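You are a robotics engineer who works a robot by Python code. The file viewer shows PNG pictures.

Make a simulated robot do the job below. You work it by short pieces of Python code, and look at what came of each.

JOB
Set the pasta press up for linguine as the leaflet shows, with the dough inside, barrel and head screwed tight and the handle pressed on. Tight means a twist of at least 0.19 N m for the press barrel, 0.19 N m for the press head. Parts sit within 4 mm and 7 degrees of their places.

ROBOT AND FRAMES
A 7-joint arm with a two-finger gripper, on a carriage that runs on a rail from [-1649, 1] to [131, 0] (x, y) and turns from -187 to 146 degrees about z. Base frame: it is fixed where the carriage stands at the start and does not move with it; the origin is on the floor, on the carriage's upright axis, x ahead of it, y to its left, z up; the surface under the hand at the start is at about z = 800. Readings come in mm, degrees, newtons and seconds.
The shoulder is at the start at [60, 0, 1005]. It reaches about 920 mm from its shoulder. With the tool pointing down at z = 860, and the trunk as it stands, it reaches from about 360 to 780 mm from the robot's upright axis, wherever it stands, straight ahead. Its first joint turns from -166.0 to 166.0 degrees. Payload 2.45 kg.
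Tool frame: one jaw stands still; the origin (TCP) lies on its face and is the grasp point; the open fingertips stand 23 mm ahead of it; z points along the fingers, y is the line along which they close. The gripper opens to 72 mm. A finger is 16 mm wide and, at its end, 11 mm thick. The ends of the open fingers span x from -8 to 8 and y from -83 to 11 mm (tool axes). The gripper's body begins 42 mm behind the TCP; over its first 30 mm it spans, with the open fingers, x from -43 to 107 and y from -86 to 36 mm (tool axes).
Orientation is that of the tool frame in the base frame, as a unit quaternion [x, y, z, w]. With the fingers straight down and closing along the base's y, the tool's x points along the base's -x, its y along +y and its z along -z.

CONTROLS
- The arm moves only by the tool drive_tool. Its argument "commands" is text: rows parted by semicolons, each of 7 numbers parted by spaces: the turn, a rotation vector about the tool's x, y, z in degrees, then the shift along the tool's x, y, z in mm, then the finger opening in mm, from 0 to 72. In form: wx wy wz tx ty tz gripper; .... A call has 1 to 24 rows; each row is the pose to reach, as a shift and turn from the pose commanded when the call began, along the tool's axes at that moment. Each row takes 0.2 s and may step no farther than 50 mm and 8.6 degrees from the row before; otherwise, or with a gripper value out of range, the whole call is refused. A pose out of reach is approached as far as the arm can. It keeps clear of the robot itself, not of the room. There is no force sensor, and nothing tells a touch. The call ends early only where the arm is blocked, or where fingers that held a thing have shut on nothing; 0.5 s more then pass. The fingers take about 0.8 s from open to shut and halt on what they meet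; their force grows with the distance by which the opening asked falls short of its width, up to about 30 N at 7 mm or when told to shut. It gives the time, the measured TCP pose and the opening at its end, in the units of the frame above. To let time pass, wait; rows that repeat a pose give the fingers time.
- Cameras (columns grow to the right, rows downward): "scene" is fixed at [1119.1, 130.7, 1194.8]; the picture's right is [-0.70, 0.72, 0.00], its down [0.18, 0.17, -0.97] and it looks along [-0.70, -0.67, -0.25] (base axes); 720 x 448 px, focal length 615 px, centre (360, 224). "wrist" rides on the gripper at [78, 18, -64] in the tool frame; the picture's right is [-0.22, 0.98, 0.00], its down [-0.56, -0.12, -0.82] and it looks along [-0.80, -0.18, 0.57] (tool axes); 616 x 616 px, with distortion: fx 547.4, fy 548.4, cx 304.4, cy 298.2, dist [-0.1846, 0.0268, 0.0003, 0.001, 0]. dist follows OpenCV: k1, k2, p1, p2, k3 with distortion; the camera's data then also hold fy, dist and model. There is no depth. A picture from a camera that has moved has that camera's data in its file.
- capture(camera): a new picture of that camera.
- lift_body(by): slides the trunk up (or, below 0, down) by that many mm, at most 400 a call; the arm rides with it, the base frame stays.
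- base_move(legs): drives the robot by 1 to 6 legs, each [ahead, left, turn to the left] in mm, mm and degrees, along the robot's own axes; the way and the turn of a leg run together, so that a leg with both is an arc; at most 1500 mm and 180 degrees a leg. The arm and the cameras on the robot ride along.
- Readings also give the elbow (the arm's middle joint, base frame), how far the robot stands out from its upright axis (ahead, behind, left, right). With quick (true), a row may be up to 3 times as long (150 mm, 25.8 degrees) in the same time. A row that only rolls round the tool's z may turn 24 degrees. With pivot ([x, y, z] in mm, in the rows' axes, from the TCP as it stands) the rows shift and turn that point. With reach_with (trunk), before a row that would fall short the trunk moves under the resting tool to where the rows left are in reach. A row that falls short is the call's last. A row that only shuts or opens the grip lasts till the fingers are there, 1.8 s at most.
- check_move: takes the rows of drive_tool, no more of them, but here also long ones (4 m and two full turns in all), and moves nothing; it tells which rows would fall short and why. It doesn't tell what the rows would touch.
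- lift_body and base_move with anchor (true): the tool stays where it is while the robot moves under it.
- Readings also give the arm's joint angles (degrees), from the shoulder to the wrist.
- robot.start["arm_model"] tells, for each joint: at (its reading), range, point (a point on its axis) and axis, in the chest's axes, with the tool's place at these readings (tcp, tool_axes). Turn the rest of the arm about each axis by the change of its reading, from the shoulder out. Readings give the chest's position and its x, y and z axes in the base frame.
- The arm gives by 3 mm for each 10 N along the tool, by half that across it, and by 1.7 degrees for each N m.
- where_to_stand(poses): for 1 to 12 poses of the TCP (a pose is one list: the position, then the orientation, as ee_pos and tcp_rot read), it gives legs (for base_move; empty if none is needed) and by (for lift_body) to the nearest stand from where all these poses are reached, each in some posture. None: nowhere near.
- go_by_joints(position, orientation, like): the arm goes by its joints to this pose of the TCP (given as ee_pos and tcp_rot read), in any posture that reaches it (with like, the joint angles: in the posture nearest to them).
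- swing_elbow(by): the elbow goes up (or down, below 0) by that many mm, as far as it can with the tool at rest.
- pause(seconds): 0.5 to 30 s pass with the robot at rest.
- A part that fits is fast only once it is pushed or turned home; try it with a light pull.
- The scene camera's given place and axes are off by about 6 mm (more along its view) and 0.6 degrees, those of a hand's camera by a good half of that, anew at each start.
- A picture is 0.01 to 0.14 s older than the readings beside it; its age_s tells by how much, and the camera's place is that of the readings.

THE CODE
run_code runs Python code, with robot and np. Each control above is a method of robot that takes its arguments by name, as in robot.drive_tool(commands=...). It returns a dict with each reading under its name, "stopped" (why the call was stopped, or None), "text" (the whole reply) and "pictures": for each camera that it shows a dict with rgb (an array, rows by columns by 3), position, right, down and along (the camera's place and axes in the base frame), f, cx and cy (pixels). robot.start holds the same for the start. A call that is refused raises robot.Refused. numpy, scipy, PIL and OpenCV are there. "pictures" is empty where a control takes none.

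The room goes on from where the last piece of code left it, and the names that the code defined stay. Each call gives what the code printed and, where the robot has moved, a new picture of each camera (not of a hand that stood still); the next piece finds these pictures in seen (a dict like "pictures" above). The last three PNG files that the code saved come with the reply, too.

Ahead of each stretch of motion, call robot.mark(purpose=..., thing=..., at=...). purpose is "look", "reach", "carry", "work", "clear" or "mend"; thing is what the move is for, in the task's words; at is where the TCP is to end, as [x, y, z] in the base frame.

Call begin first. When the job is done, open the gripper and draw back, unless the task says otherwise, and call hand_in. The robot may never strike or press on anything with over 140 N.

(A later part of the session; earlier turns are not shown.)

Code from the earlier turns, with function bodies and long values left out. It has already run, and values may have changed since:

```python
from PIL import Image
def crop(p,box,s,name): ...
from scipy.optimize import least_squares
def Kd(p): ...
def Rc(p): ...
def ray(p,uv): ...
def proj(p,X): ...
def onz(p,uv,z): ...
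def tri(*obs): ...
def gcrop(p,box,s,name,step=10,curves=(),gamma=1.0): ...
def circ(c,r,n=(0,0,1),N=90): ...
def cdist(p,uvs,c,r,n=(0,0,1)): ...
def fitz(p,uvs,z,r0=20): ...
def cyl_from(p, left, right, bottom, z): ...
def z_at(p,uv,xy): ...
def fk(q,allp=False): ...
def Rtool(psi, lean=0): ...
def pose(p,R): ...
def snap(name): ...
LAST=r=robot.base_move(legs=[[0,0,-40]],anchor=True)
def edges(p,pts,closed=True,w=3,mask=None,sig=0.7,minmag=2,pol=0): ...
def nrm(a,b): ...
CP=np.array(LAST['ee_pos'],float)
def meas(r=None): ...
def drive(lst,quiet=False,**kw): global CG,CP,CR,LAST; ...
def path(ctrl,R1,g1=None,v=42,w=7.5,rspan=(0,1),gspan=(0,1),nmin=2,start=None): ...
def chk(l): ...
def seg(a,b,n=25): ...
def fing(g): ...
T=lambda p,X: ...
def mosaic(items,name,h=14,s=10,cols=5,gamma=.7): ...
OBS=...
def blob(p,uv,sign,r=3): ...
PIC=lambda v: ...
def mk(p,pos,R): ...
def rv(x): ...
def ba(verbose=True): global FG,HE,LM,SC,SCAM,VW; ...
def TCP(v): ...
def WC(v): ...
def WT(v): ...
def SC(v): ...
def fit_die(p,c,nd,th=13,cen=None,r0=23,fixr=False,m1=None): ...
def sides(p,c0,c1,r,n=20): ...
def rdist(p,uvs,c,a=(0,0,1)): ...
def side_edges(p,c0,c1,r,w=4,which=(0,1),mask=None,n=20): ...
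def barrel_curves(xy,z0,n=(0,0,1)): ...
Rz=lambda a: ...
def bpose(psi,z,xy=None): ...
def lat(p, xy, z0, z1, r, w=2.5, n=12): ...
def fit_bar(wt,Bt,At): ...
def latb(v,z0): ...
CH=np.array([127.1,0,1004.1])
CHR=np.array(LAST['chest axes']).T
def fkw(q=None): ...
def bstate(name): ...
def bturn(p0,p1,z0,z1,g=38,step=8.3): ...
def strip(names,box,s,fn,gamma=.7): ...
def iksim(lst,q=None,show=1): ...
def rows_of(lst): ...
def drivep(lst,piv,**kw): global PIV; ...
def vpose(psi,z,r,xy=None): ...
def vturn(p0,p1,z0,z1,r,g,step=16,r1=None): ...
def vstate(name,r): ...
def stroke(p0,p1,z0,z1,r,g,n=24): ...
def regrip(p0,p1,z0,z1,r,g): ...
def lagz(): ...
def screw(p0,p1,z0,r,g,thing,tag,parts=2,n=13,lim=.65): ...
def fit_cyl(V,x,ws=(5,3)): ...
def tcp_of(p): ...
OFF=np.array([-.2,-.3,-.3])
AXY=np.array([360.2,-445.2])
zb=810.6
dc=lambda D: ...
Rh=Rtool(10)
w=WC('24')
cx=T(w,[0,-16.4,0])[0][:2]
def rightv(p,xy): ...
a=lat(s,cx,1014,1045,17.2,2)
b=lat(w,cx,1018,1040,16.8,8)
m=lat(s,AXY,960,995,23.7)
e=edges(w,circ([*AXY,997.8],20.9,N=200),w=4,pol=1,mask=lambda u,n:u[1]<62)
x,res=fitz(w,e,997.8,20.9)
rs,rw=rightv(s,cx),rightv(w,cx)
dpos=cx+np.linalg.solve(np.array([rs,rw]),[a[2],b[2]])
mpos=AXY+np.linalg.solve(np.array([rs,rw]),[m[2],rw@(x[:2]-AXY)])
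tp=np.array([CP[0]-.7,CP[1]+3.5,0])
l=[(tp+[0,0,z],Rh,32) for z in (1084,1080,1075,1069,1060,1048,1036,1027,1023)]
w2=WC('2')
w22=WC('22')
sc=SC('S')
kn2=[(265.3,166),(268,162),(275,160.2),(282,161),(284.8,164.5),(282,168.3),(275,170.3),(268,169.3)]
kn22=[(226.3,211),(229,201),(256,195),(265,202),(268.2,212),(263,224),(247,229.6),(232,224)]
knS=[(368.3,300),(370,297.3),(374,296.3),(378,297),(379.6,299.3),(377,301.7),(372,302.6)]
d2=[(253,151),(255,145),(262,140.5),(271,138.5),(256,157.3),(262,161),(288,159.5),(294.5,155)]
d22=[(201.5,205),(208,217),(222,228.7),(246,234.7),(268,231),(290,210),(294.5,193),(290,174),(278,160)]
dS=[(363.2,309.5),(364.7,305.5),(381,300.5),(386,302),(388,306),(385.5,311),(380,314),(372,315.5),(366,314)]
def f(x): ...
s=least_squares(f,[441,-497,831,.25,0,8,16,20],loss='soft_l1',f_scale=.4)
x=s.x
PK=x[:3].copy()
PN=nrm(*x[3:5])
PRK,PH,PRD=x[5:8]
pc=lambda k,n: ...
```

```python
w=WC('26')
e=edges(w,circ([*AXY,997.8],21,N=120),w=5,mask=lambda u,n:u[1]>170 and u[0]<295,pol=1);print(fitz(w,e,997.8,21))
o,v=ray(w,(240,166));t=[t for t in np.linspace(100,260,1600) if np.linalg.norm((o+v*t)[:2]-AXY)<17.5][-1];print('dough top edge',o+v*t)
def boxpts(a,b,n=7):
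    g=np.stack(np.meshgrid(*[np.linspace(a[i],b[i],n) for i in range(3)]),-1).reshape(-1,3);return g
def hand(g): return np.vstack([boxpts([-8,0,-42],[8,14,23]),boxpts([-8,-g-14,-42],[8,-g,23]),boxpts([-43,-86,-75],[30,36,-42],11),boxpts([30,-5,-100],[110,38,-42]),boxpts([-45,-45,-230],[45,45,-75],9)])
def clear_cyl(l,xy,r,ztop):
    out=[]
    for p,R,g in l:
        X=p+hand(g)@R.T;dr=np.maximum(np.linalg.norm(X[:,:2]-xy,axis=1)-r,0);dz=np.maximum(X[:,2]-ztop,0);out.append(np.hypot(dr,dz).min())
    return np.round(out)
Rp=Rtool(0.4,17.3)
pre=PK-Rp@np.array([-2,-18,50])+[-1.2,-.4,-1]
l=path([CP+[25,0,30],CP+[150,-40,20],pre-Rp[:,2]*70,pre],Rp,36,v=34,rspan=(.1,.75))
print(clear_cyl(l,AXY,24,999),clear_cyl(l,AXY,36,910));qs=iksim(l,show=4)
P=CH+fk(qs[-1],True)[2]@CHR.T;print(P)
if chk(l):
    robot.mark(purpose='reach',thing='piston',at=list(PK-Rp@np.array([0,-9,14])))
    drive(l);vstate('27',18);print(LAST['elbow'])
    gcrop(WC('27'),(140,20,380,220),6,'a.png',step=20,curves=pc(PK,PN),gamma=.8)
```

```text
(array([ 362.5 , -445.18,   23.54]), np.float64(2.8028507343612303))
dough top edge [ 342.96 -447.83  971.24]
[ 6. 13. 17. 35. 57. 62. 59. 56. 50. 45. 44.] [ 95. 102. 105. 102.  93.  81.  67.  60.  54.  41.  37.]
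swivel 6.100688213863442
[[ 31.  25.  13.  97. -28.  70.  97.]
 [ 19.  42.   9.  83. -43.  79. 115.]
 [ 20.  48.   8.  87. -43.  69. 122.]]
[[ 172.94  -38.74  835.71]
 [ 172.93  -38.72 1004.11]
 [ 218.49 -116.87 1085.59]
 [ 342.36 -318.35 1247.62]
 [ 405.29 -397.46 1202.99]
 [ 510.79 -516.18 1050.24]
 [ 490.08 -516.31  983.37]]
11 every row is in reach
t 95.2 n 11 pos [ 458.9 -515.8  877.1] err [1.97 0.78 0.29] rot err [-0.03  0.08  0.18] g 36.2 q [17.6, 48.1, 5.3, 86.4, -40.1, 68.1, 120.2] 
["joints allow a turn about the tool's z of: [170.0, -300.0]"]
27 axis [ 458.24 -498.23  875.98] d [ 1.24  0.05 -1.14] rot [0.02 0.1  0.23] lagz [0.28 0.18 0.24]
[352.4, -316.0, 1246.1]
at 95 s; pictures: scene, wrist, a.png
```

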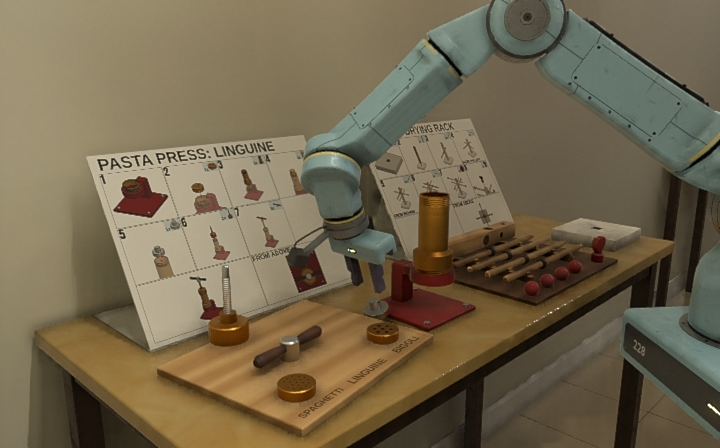

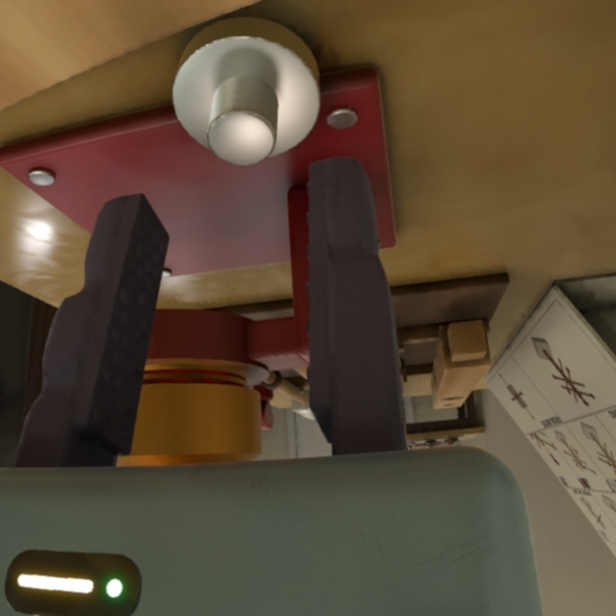

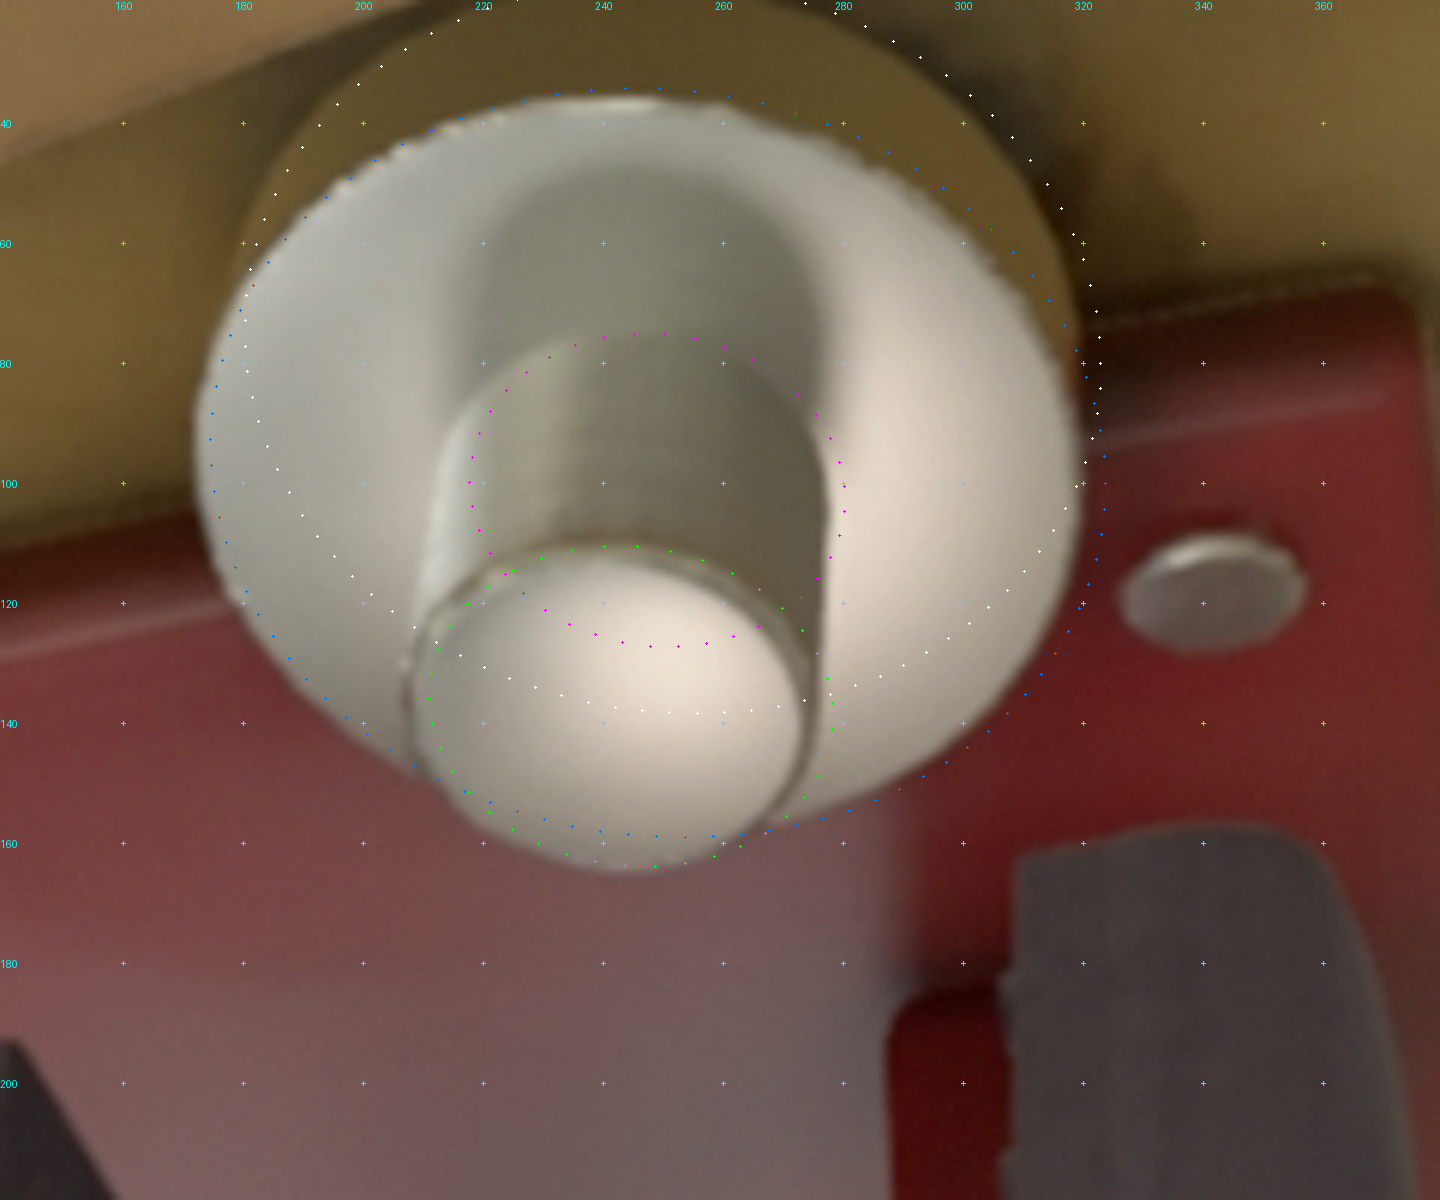

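```python
OBS['bolt_4']={'22':(285.3,230.2),'27':(341.5,119.7)}
w=WC('27');b=blob(w,proj(w,LM['bolt_near'])[0],1,10);print(b,proj(w,LM['bolt_near']));OBS['bolt_near']['27']=(41.5,178.3)
ba(False);w=WC('27');w2=WC('2');w22=WC('22');sc=SC('S')
x=np.r_[PK+[0,.8,0],PN[0]/PN[2],PN[1]/PN[2],8.9,PH,20.4]
for ww in (5,3):
    n=nrm(*x[3:5])
    ed=edges(w,circ(x[:3]-n*x[6],x[7],n),w=ww,mask=lambda u,m:u[1]<146,pol=-1)
    ek=edges(w,circ(x[:3],x[5],n,60),w=ww,mask=lambda u,m:u[1]>158,pol=-1)
    es=side_edges(w,x[:3]-n*13,x[:3]-n*3,x[5],ww)
    def f(x):
        n=nrm(*x[3:5]);k=x[:3];d=k-n*x[6]
        return np.r_[cdist(w2,kn2,k,x[5],n),cdist(w22,kn22,k,x[5],n),cdist(sc,knS,k,x[5],n),cdist(w2,d2,d,x[7],n),cdist(w22,d22,d,x[7],n),cdist(sc,dS,d,x[7],n),cdist(w,ed,d,x[7],n)*.6,cdist(w,ek,k,x[5],n)*.6,(rdist(w,es,k,n)-x[5])*1.5]
    s=least_squares(f,x,loss='soft_l1',f_scale=.4);x=s.x
print(x,s.fun.std())
PK=x[:3].copy();PN=nrm(*x[3:5]);PRK,PH,PRD=x[5:8];tilt=np.degrees(np.arccos(PN[2]));print('tilt',tilt,np.degrees(np.arctan2(PN[1],PN[0])))
err=w['tp']-CP;print('err',err,'knob in tool',w['tR'].T@(PK-w['tp']),np.degrees(w['tR'].T@PN))
if abs(tilt-17)<3:
    Rp=Rtool(0.4,tilt);yp=Rp[:,1];zp=Rp[:,2]
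    gp=PK-Rp@np.array([0,-9.0,13.8])-err
    l=[(gp+yp*8-zp*26,Rp,35),(gp+yp*7-zp*10,Rp,34),(gp+yp*3-zp*1,Rp,33),(gp,Rp,30),(gp,Rp,26),(gp,Rp,9)]
    drive(l);vstate('28',9)
```

```text
(np.float64(40.69484734062448), np.float64(179.27172189625134)) [[ 42.18 178.22]]
cost 48.63034038881623 he [ 3.24 -1.47 -0.26  0.11  0.22 -0.23] [0.32 0.23 0.48 0.04 0.05 0.07] 
sc [ 0.5  -0.08 -4.88  0.02  0.11  0.08] [1.93 1.92 2.12 0.12 0.12 0.1 ] fg [-0.48  0.81  0.  ]
bore [ 360.2  -445.36  888.96   19.82] [0.37 0.31 0.77 0.11]
rim [ 360.22 -445.42  893.97   26.92] [0.29 0.25 0.58 0.1 ]
mouth [ 359.88 -444.79  997.73   20.9 ] [0.19 0.22 0.48 0.09]
[ 441.43 -497.84  830.74    0.31   -0.      8.83   15.54   20.27] 0.492446785106
tilt 16.97908690898121 -0.9346258087534538
err [ 1.4   0.13 -0.53] knob in tool [ -2.31 -18.8   48.44] [ -0.41   0.47 -57.29]
t 97.0 n 6 pos [ 444.7 -507.2  844.5] err [ 0.57 -0.25  0.03] rot err [-0.04 -0.3   0.07] g 17.5 q [19.2, 49.0, 6.2, 91.3, -40.1, 60.9, 124.8] 
["joints allow a turn about the tool's z of: [170.0, -310.0]"]
28 axis [ 443.46 -498.17  844.68] d [-0.81 -0.52 -0.09] rot [-0.07 -0.25  0.15] lagz [0.19 0.07 0.2 ]
at 97 s; pictures: scene, wrist
```

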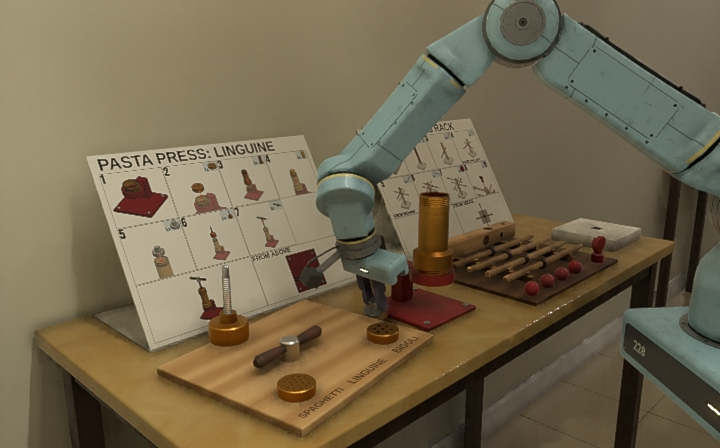

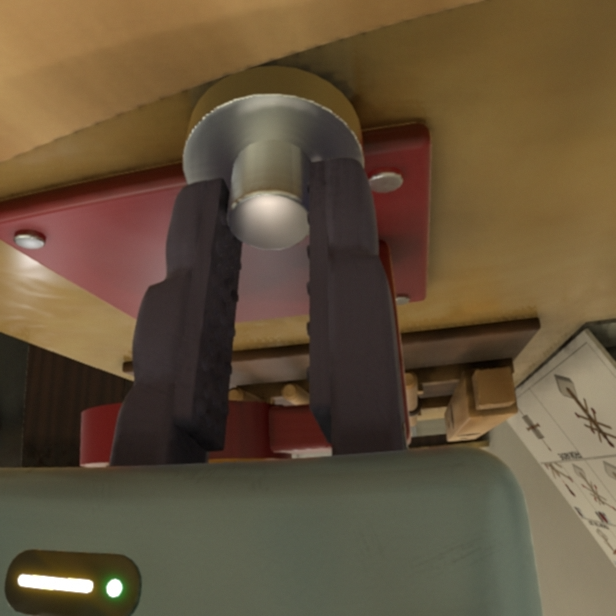

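```python
def fit_pis(wt,k0):
    x=np.r_[k0,0,0]
    for ww in (6,3):
        n=-nrm(*x[3:5])
        ed=edges(wt,circ(x[:3]-n*PH,PRD,n,140),w=ww,mask=lambda u,m:u[1]<150 or (u[0]<200 and u[1]<175),pol=-1)
        ek=edges(wt,circ(x[:3],PRK,n,80),w=ww,mask=lambda u,m:u[1]>235 and 247<u[0]<298,pol=-1)
        def f(x):
            n=-nrm(*x[3:5]);k=x[:3]
            return np.r_[cdist(wt,ed,k-n*PH,PRD,n),cdist(wt,ek,k,PRK,n),x[3:5]*60]
        s=least_squares(f,x,loss='soft_l1',f_scale=.4);x=s.x
    n=-nrm(*x[3:5]);print('knob',x[:3],'ang',np.degrees(n),'bottom',x[:3]-n*(PH+10),s.fun.std());return x[:3],n
kt,nt=fit_pis(WT('28'),[0,-8.8,14])
Pb=kt-nt*(PH+10)
Rh=Rtool(110);hp=np.array([*AXY,998.8+17])-Rh@Pb+OFF
l=path([CP-zp*90,CP+[60,-10,250],hp+[20,-10,70],hp],Rh,v=34,w=8.4,rspan=(.06,.93))
print(clear_cyl(l,AXY,24,999),clear_cyl(l,AXY,36,910))
print([(int((p+R@Pb)[2]),int(np.linalg.norm((p+R@Pb)[:2]-AXY))) for p,R,g in l])
if chk(l) and clear_cyl(l,AXY,24,999).min()>20 and len(l)<=24:
    robot.mark(purpose='carry',thing='piston',at=[hp[0],hp[1],1023])
    drive(l);vstate('29',8.8)
    kt,nt=fit_pis(WT('29'),kt);w=WC('29')
    gcrop(w,(150,0,390,260),5,'a.png',step=20,curves=[circ([*AXY,997.8],20.9),circ([*AXY,998.8],23),T(w,circ(kt-nt*PH,PRD,nt)),T(w,circ(kt-nt*(PH+10),PRD,nt))],gamma=.7)
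    gcrop(SC('29'),(400,140,470,215),12,'b.png',gamma=.8)
```

```text
knob [ 2.63 -8.27 12.33] ang [  0.29   0.05 -57.3 ] bottom [ 2.5  -8.29 37.88] 0.41665794292433467
[31. 33. 35. 35. 31. 24. 16. 11. 24. 42. 60. 63. 60. 61. 63. 64. 61. 53. 45. 38. 33. 31.] [ 19.  21.  23.  26.  34.  48.  56.  60.  69.  82.  96. 110. 125. 138. 148. 152. 149. 142. 134. 127. 122. 120.]
[(809, 92), (813, 93), (821, 95), (832, 98), (847, 101), (864, 104), (885, 107), (907, 109), (928, 109), (950, 108), (971, 105), (992, 100), (1012, 91), (1029, 79), (1042, 62), (1047, 43), (1044, 26), (1037, 14), (1028, 6), (1021, 2), (1017, 0), (1015, 0)]
22 every row is in reach
at 97 s; pictures: scene, wrist
```

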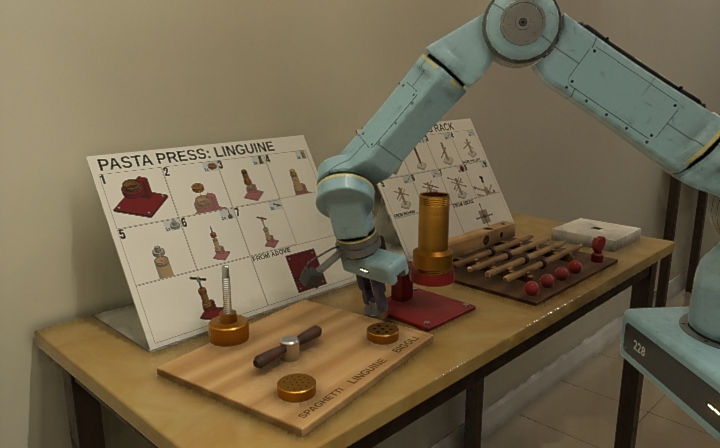

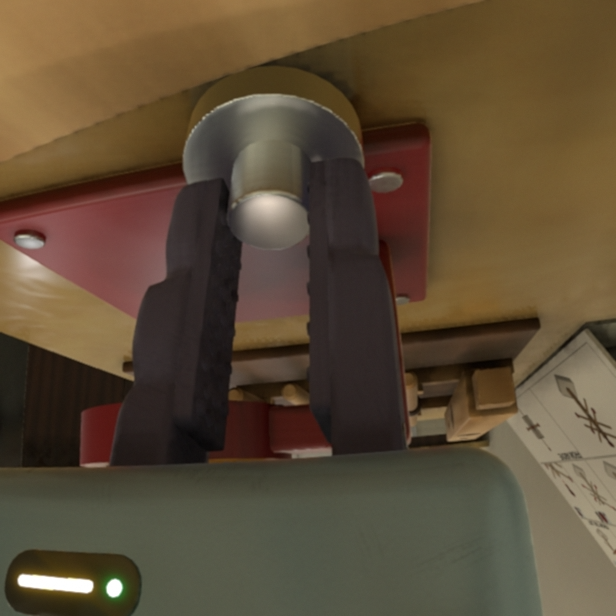

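```python
t,R=TCP('28');print('expected knob',R.T@(PK-t))
Pb=np.array([1.8,-8.5,38.8]);hp=np.array([*AXY,998.8+15])-Rh@Pb+OFF
l=path([CP-zp*120,CP+[95,-20,270],hp+[25,-10,70],hp],Rh,v=36,w=8.5,rspan=(.09,.95))
print(clear_cyl(l,AXY,24,999))
if chk(l) and clear_cyl(l,AXY,24,999).min()>20 and len(l)<=24:
    robot.mark(purpose='carry',thing='piston',at=[hp[0],hp[1],1023])
    drive(l);vstate('29',8.8)
    kt,nt=fit_pis(WT('29'),kt);w=WC('29')
    gcrop(w,(150,0,390,260),5,'a.png',step=20,curves=[circ([*AXY,997.8],20.9),circ([*AXY,998.8],23),T(w,circ(kt-nt*PH,PRD,nt)),T(w,circ(kt-nt*(PH+10),PRD,nt))],gamma=.7)
    gcrop(SC('29'),(400,140,470,215),12,'b.png',gamma=.8)
```

```text
expected knob [ 1.82 -8.59 13.78]
[31. 33. 35. 39. 39. 34. 28. 24. 37. 58. 77. 83. 81. 79. 74. 68. 61. 53. 44. 37. 32. 30.]
22 every row is in reach
t 101.6 n 22 pos [ 369.1 -444.1 1053.1] err [0.5  0.18 0.8 ] rot err [-0.01 -0.41  0.2 ] g 17.5 q [52.1, 20.3, 35.7, 106.0, -32.1, 67.9, 0.2] 
["joints allow a turn about the tool's z of: [190.0, -190.0]"]
29 axis [ 360.31 -447.06 1052.95] d [-0.23 -0.06  0.35] rot [ 0.02 -0.38  0.18] lagz [0.22 0.2  0.12]
Traceback (most recent call last):
  File "code57", line 9, in <module>
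    kt,nt=fit_pis(WT('29'),kt);w=WC('29')
          ~~~~~~~^^^^^^^^^^^^^
  File "code56", line 11, in fit_pis
    s=least_squares(f,x,loss='soft_l1',f_scale=.4);x=s.x
  File "code56", line 10, in f
    return np.r_[cdist(wt,ed,k-n*PH,PRD,n),cdist(wt,ek,k,PRK,n),x[3:5]*60]
                                           ~~~~~^^^^^^^^^^^^^^^
  File "code4", line 9, in cdist
    d=np.linalg.norm(uvs[:,None]-q[None],axis=2); i=d.argmin(1)
                     ~~~~~~~~~~~^~~~~~~~
ValueError: operands could not be broadcast together with shapes (0,1) (1,720,2)
at 102 s; pictures: scene, wrist
```

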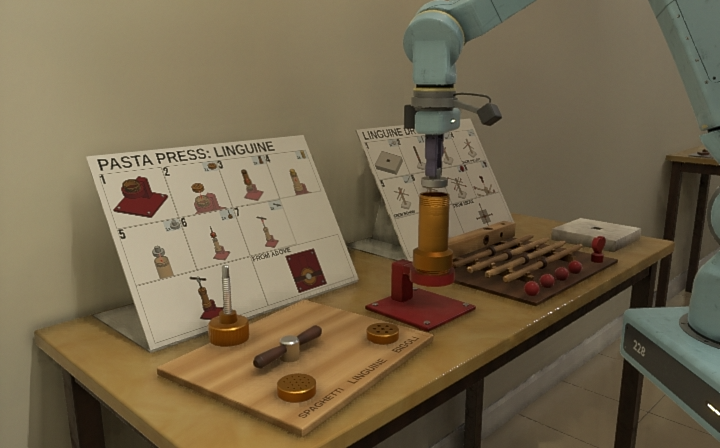

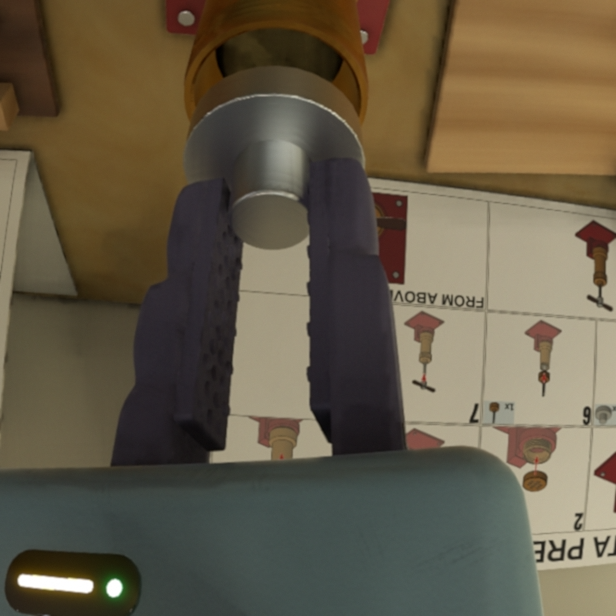

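```python
w=WC('29');s=SC('29')
kt=np.array([1.8,-8.1,13.5]);nt=np.array([0,0,-1.])
cx=T(w,kt-nt*(PH+5))[0];print('piston',cx)
a=lat(s,cx[:2],cx[2]-3,cx[2]+3,PRD,2);m=lat(s,AXY,960,995,23.7);print(a,m)
print('scene lateral: piston-mouth',rightv(s,AXY)@(cx[:2]-AXY)+a[2]-m[2])
gcrop(w,(160,0,390,260),5,'a.png',step=20,curves=[circ([*AXY,997.8],20.9),circ([*AXY,998.8],23),T(w,circ(kt-nt*PH,PRD,nt)),T(w,circ(kt-nt*(PH+10),PRD,nt))],gamma=.6)
gcrop(s,(410,165,460,210),18,'b.png',gamma=.8,curves=[circ([*AXY,998.8],23),T(w,circ(kt-nt*(PH+10),PRD,nt))])
Image.fromarray(w['rgb']).crop((390,200,616,580)).rotate(180).resize((904,1520),Image.LANCZOS).save('c.png')
```

```text
piston [ 360.6  -444.89 1018.77]
[-22.13  19.19  -1.47] [-23.86  23.16  -0.35]
scene lateral: piston-mouth -1.1168164210760503
at 102 s; pictures: a.png, b.png, c.png
```

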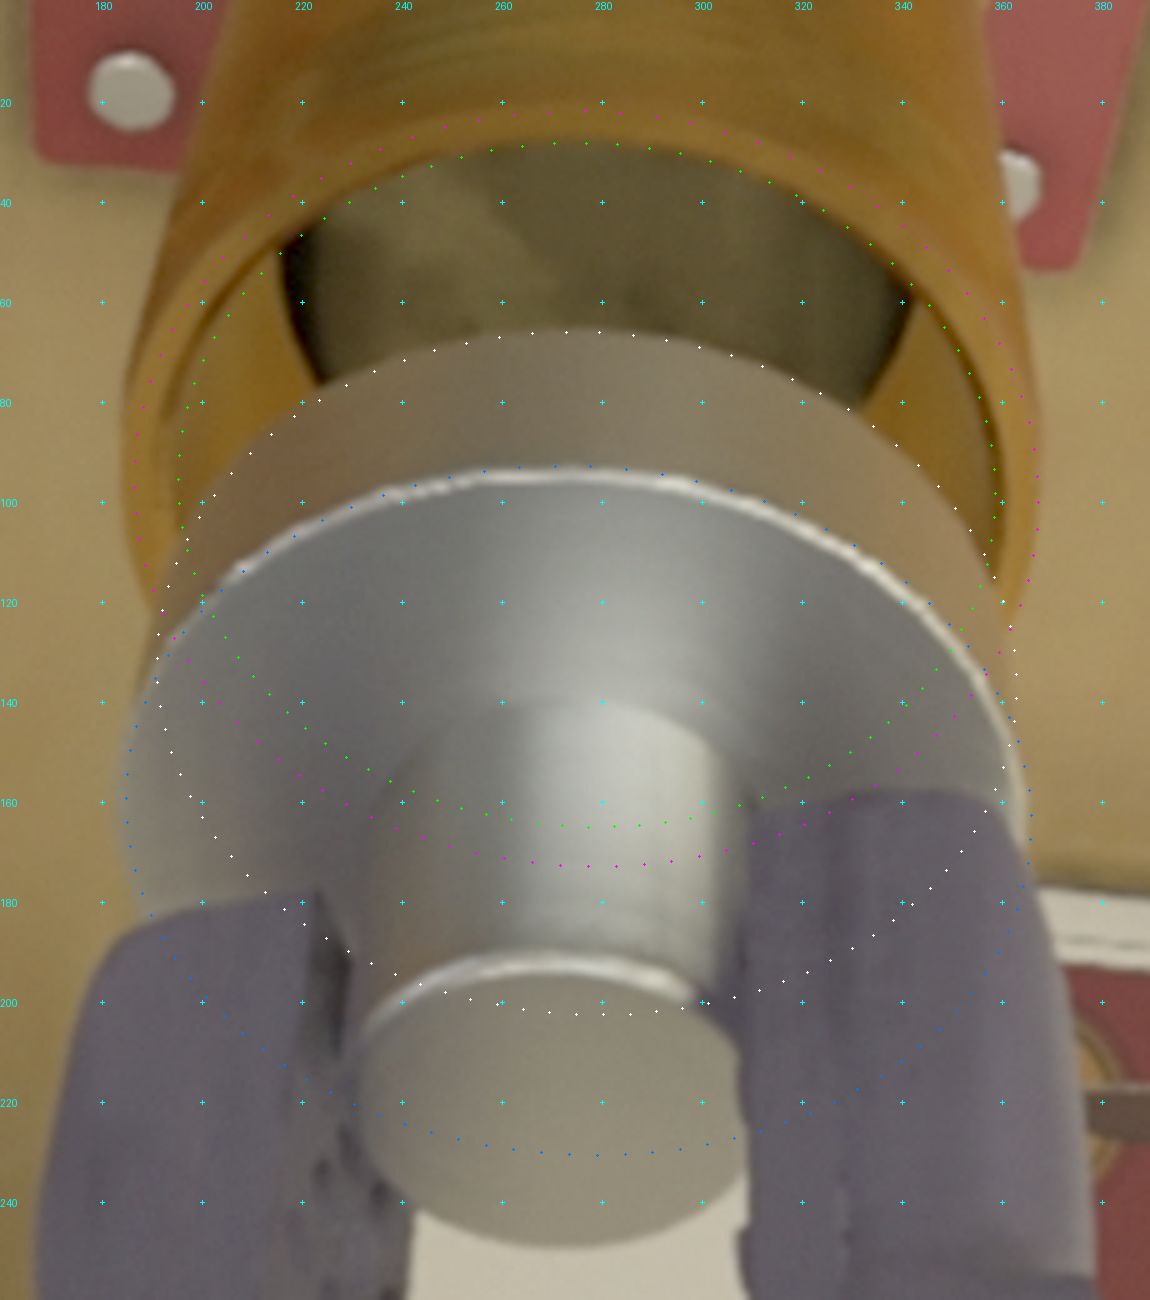

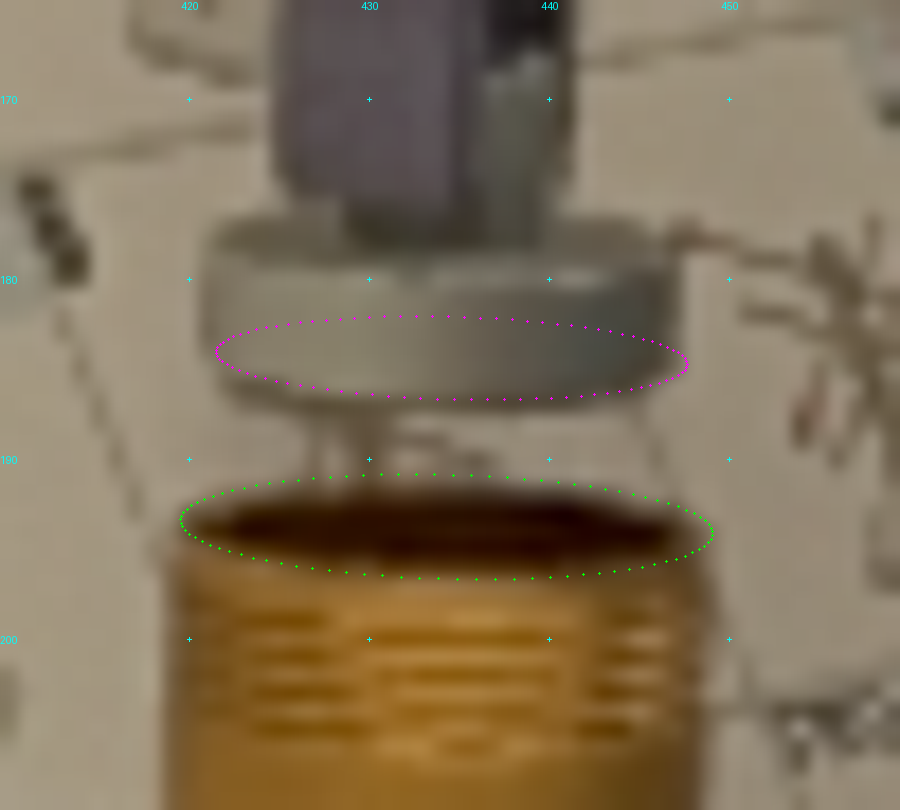

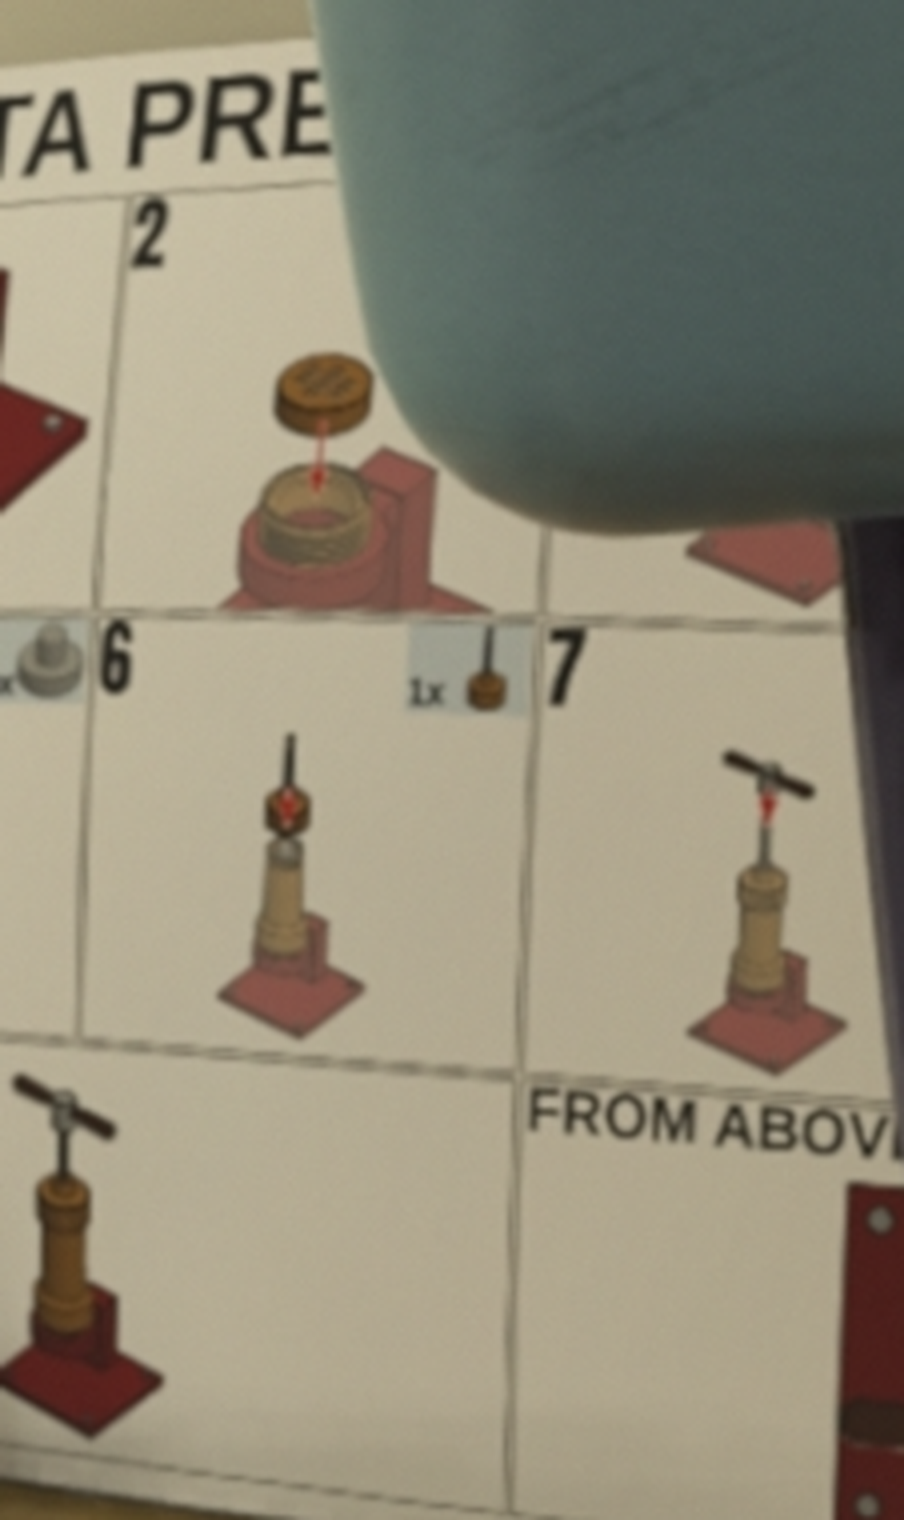

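```python
tp=np.array([CP[0]-.45,CP[1]+.65,0])
drive([(tp+[0,0,z],Rh,9) for z in (1047,1041,1037.5,1034.5,1032)]);vstate('30',8.8)
dz=(TCP('30')[0][2]+fkw()[0][2]+.6)/2-CP[2];print(dz)
if dz<2.6:
    drive([(tp+[0,0,z],Rh,9) for z in (1027,1022.7)]);vstate('31',8.8)
    gcrop(WC('31'),(150,20,390,280),4,'a.png',step=20,gamma=.6)
```

```text
t 102.9 n 5 pos [ 368.7 -443.4 1032.8] err [0.55 0.23 0.8 ] rot err [-0.04 -0.25  0.04] g 17.5 q [52.8, 22.1, 36.9, 107.9, -33.1, 64.3, 3.3] 
["joints allow a turn about the tool's z of: [310.0, -200.0]"]
30 axis [ 360.08 -447.05 1032.8 ] d [-0.01 -0.71  0.5 ] rot [-0.02 -0.33  0.13] lagz [0.15 0.04 0.18]
0.879074265905956
t 103.6 n 2 pos [ 366.9 -443.2 1024.7] err [-1.25  0.43  2.  ] rot err [-0.08 -0.51  0.2 ] g 17.5 q [52.6, 22.5, 36.6, 108.9, -33.0, 62.6, 4.3] 
["joints allow a turn about the tool's z of: [310.0, -200.0]"]
31 axis [ 359.32 -446.3  1024.68] d [-0.76  0.04  1.68] rot [-0.09 -0.49  0.19] lagz [0.24 0.2  0.12]
at 104 s; pictures: scene, wrist, a.png
```

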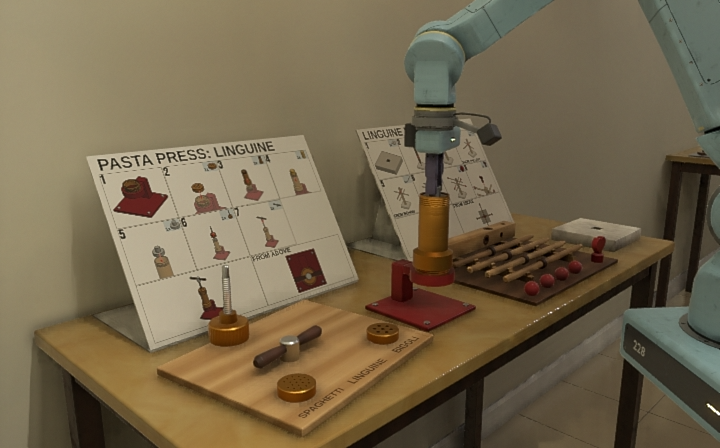

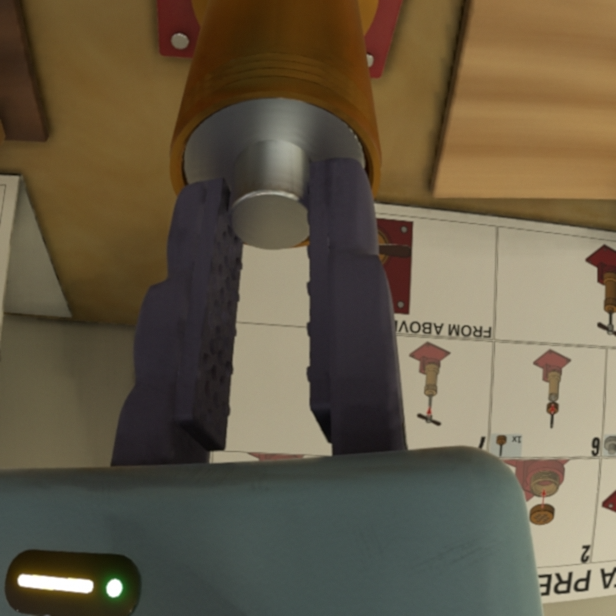

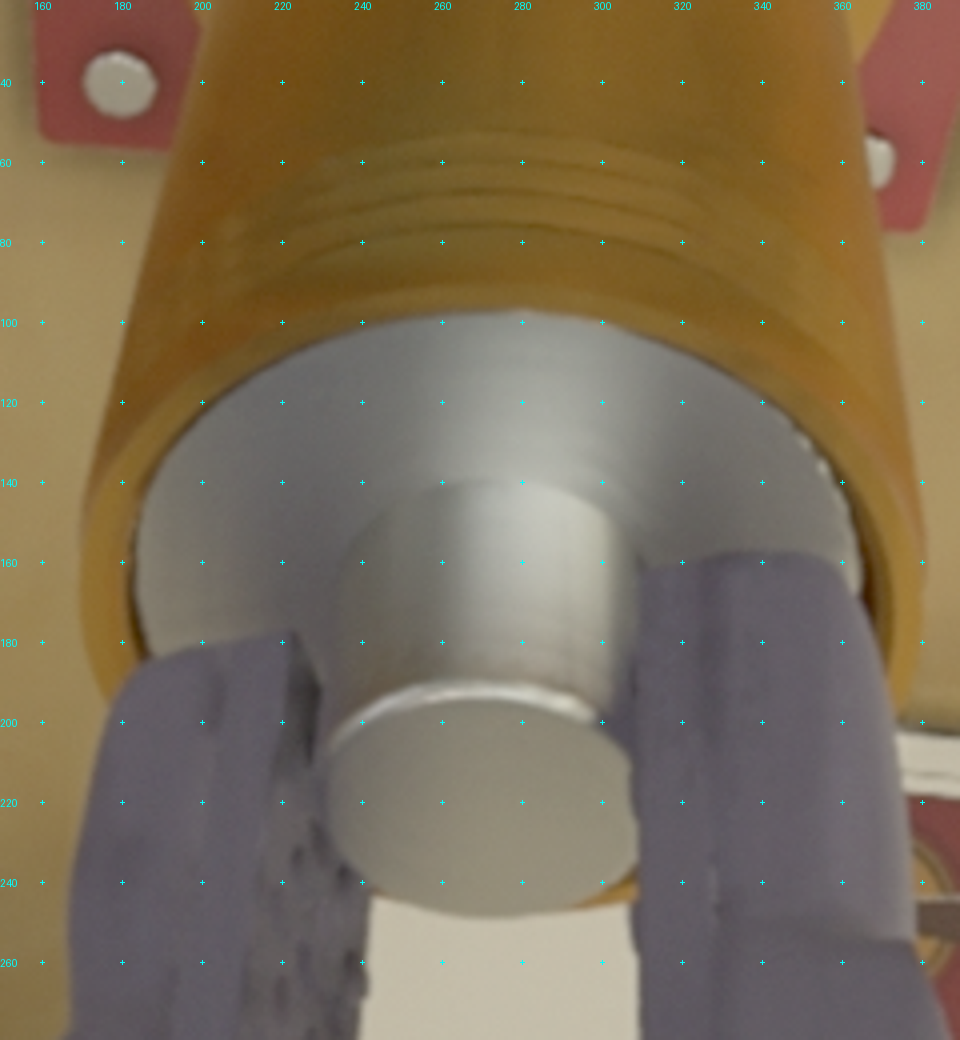

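```python
robot.mark(purpose='clear',thing='piston',at=list(CP+Rh[:,1]*5+[0,0,4]))
drive([(CP+Rh[:,1]*.5+[0,0,.5],Rh,24),(CP+Rh[:,1]*2+[0,0,1],Rh,28),(CP+Rh[:,1]*5+[0,0,4],Rh,28)]);vstate('32',13.8)
w=WC('32')
gcrop(w,(120,20,390,280),4,'a.png',step=20,gamma=.6,curves=[circ([*AXY,998.3],PRK),circ([*AXY,998.3-PH],PRD),circ([*AXY,998.8],23)])
sc=SC('32')
HD=fit_cyl([(sc,815,833,None),(WC('2'),815,833,None),(WC('3'),815,833,lambda u,m:u[0]>420),(WC('4'),815,833,lambda u,m:u[0]>450)],[660,-580,28]) 
SP=fit_cyl([(sc,856,900,None),(WC('2'),870,900,None),(WC('3'),856,900,None),(WC('4'),855,865,None),(WC('0'),870,900,None)],[660,-580,5.5],ws=(3,2))
print([z_at(sc,uv,SP[:2])[2].round(1) for uv in ((225,265.3),(225,276.8),(227,311),(228,321.5))])
ims=[robot.capture(camera='scene')['pictures']['scene']['rgb'].astype(float) for i in range(8)];sa=dict(sc);sa['rgb']=np.mean(ims,0).round().astype(np.uint8)
its=[('S',sa,proj(sa,[*SP[:2],910])[0])]+[(v,WC(v),proj(WC(v),[*SP[:2],910])[0]) for v in ('0','1','2','3')]
mosaic(its,'b.png',h=16,s=16,cols=3,gamma=1)
for l_,p,_ in its: d=p['position'][:2]-SP[:2];print(l_,np.degrees(np.arctan2(d[1],d[0])),lat(p,SP[:2],906,916,5,2.5 if l_!='3' else 4))
```

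```text
t 104.9 n 3 pos [ 372.9 -440.4 1028.4] err [0.05 1.52 1.7 ] rot err [ 0.25 -0.04  0.2 ] g 28.1 q [51.8, 22.4, 36.6, 108.3, -33.3, 63.9, 4.4] 
["joints allow a turn about the tool's z of: [310.0, -200.0]"]
32 axis [ 359.75 -445.63 1028.42] d [-0.34  0.72  1.42] rot [ 0.22 -0.08  0.2 ] lagz [0.19 0.2  0.21]
[ 660.95 -579.67   28.37] [40, 40, 20, 16] [28.34, 28.35, 28.28, 28.48] 0.23134358902486524
[ 660.84 -579.11    5.44] [40, 27, 38, 40, 40] [5.67, 5.16, 5.46, 5.41, 5.59] 0.2510970565586232
[np.float64(920.5), np.float64(903.6), np.float64(851.9), np.float64(835.7)]
S 57.12217958540451 [-5.55  4.17 -0.69]
0 164.6891921664757 [-3.61  4.72  0.56]
1 161.37663400691616 [-2.5   5.18  1.34]
2 161.3702956235623 [-5.42  4.04 -0.69]
3 99.67658580240135 [-5.07  4.07 -0.5 ]
at 105 s; pictures: scene, wrist, a.png, b.png
```

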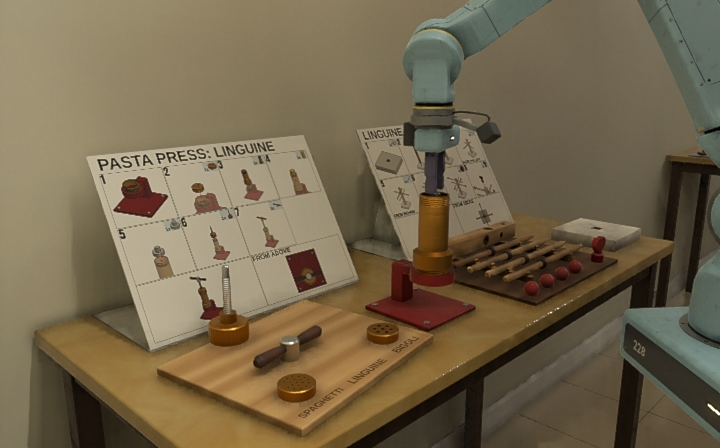

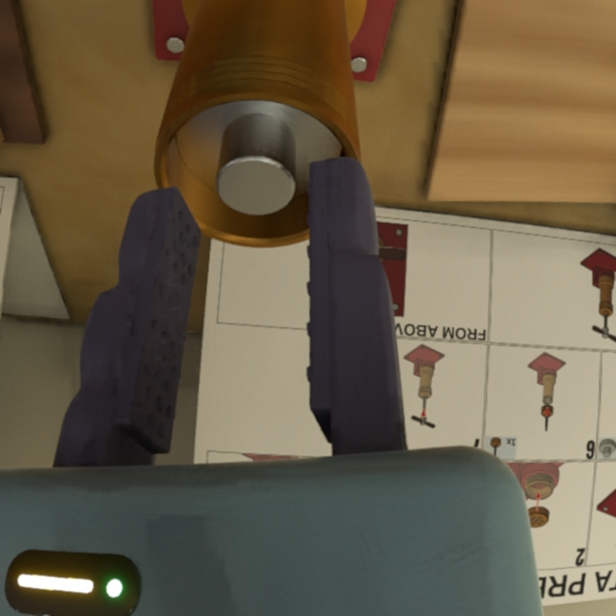

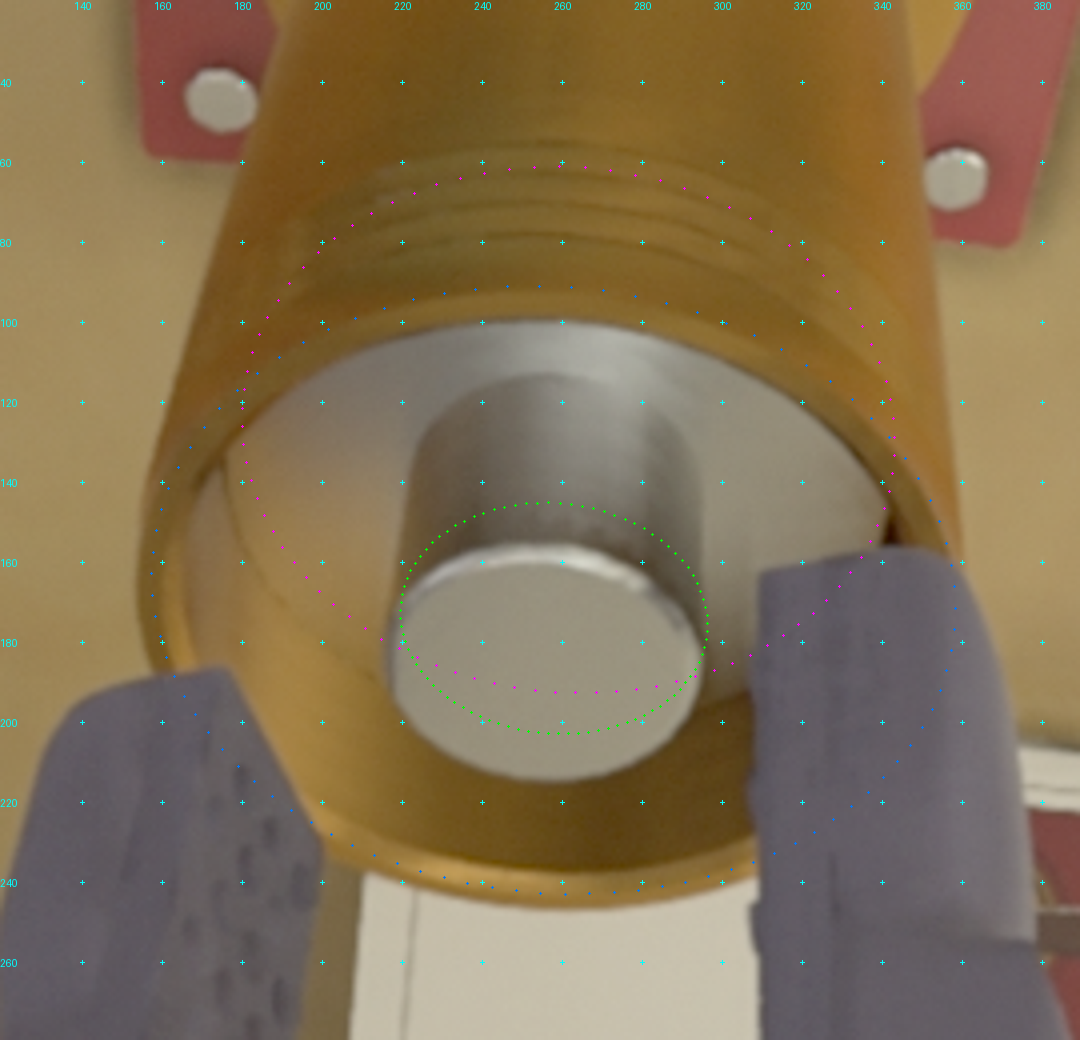

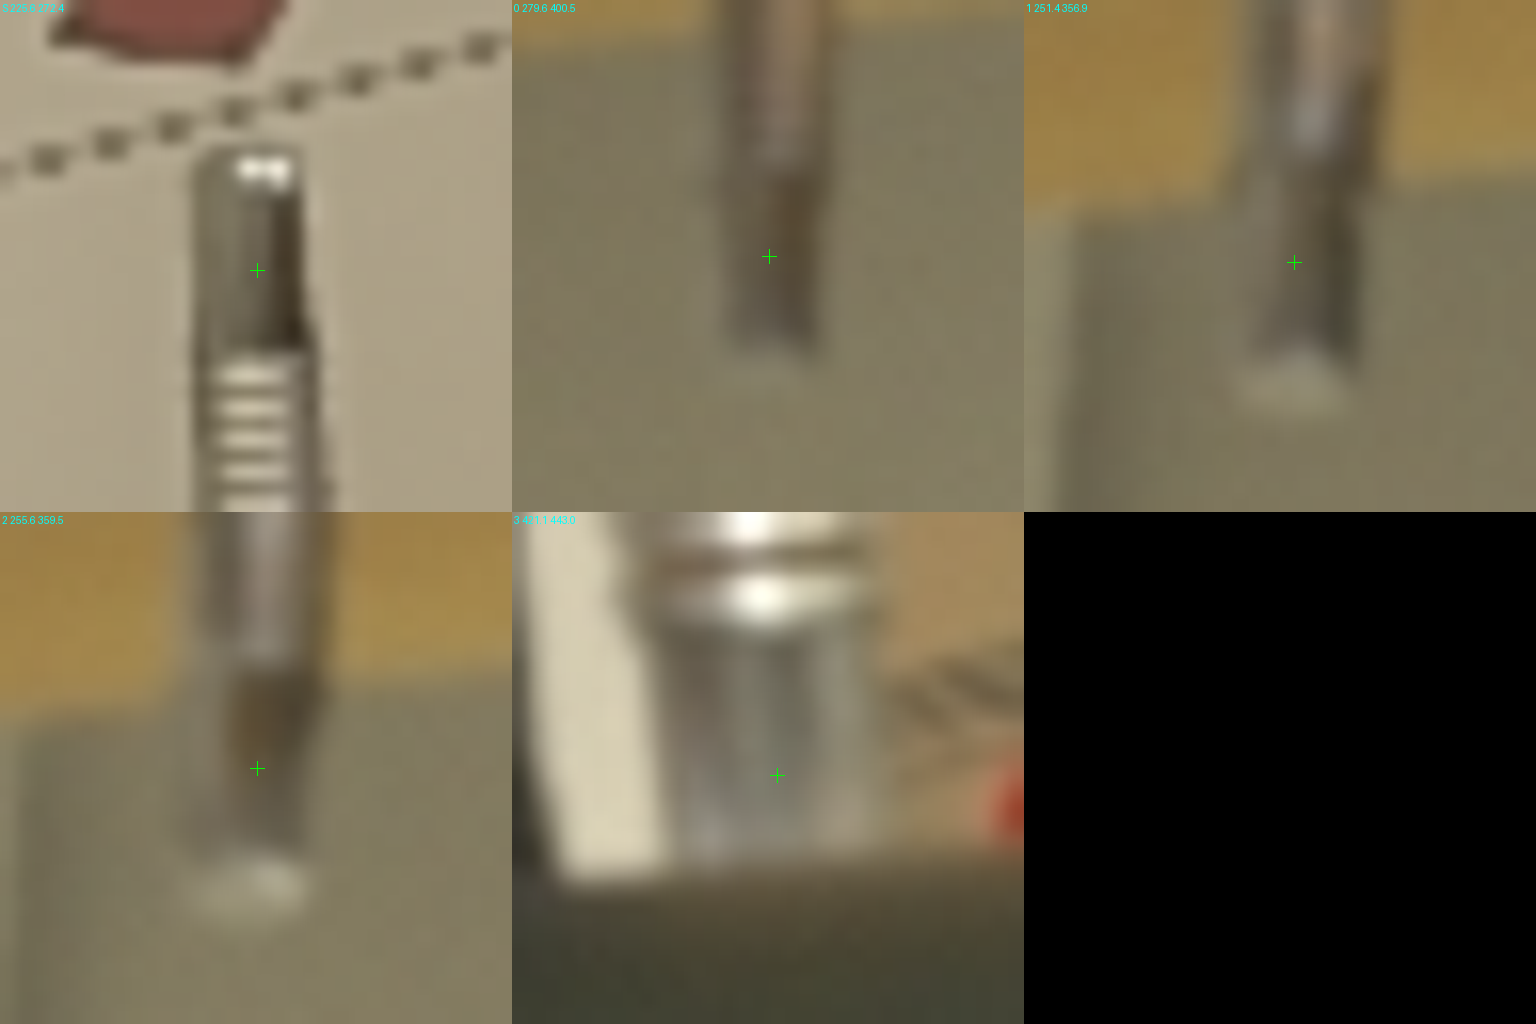

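```python
HXY=np.array([660.9,-579.3]);Rk=Rtool(185)
pre=np.array([*HXY,908])-Rk@np.array([-26,-19,0])+OFF
l=path([CP+[0,0,50],pre+[-130,50,130],pre+[-30,3,25],pre],Rk,38,v=42,w=8.4,rspan=(.04,.85))
print(clear_cyl(l,AXY,24,1002),clear_cyl(l,HXY,6,921))
if chk(l):
    robot.mark(purpose='reach',thing='press head',at=[*(HXY+Rk[:2,1]*5.5),888])
    drive(l);vstate('33',19)
    hc=lambda xy,z0:[circ([*xy,z0+z],r,N=60) for z,r in ((0,28.35),(24.5,28.35),(41.3,11),(93,5.5),(110,4.7))]
    gcrop(WC('33'),(100,0,400,400),3.5,'a.png',step=20,gamma=.7,curves=hc(HXY,zb))
```

```text
[  5.  13.  20.  21.  38.  67.  60.  53.  61.  75.  97. 122. 139. 150. 157. 159.] [298. 299. 291. 274. 250. 223. 194. 166. 137. 105.  74.  48.  34.  26.  22.  20.]
16 every row is in reach
t 108.5 n 16 pos [ 633.  -562.2  910.2] err [-0.14  0.74  2.5 ] rot err [ 0.46 -0.09 -0.19] g 37.5 q [20.5, 66.4, 36.6, 45.6, -60.8, 90.5, -66.3] 
["joints allow a turn about the tool's z of: [250.0, -110.0]"]
33 axis [ 634.89 -581.37  908.92] d [-0.1   0.2   0.92] rot [ 0.37 -0.04 -0.16] lagz [-0.14 -0.19 -0.17]
at 109 s; pictures: scene, wrist, a.png
```

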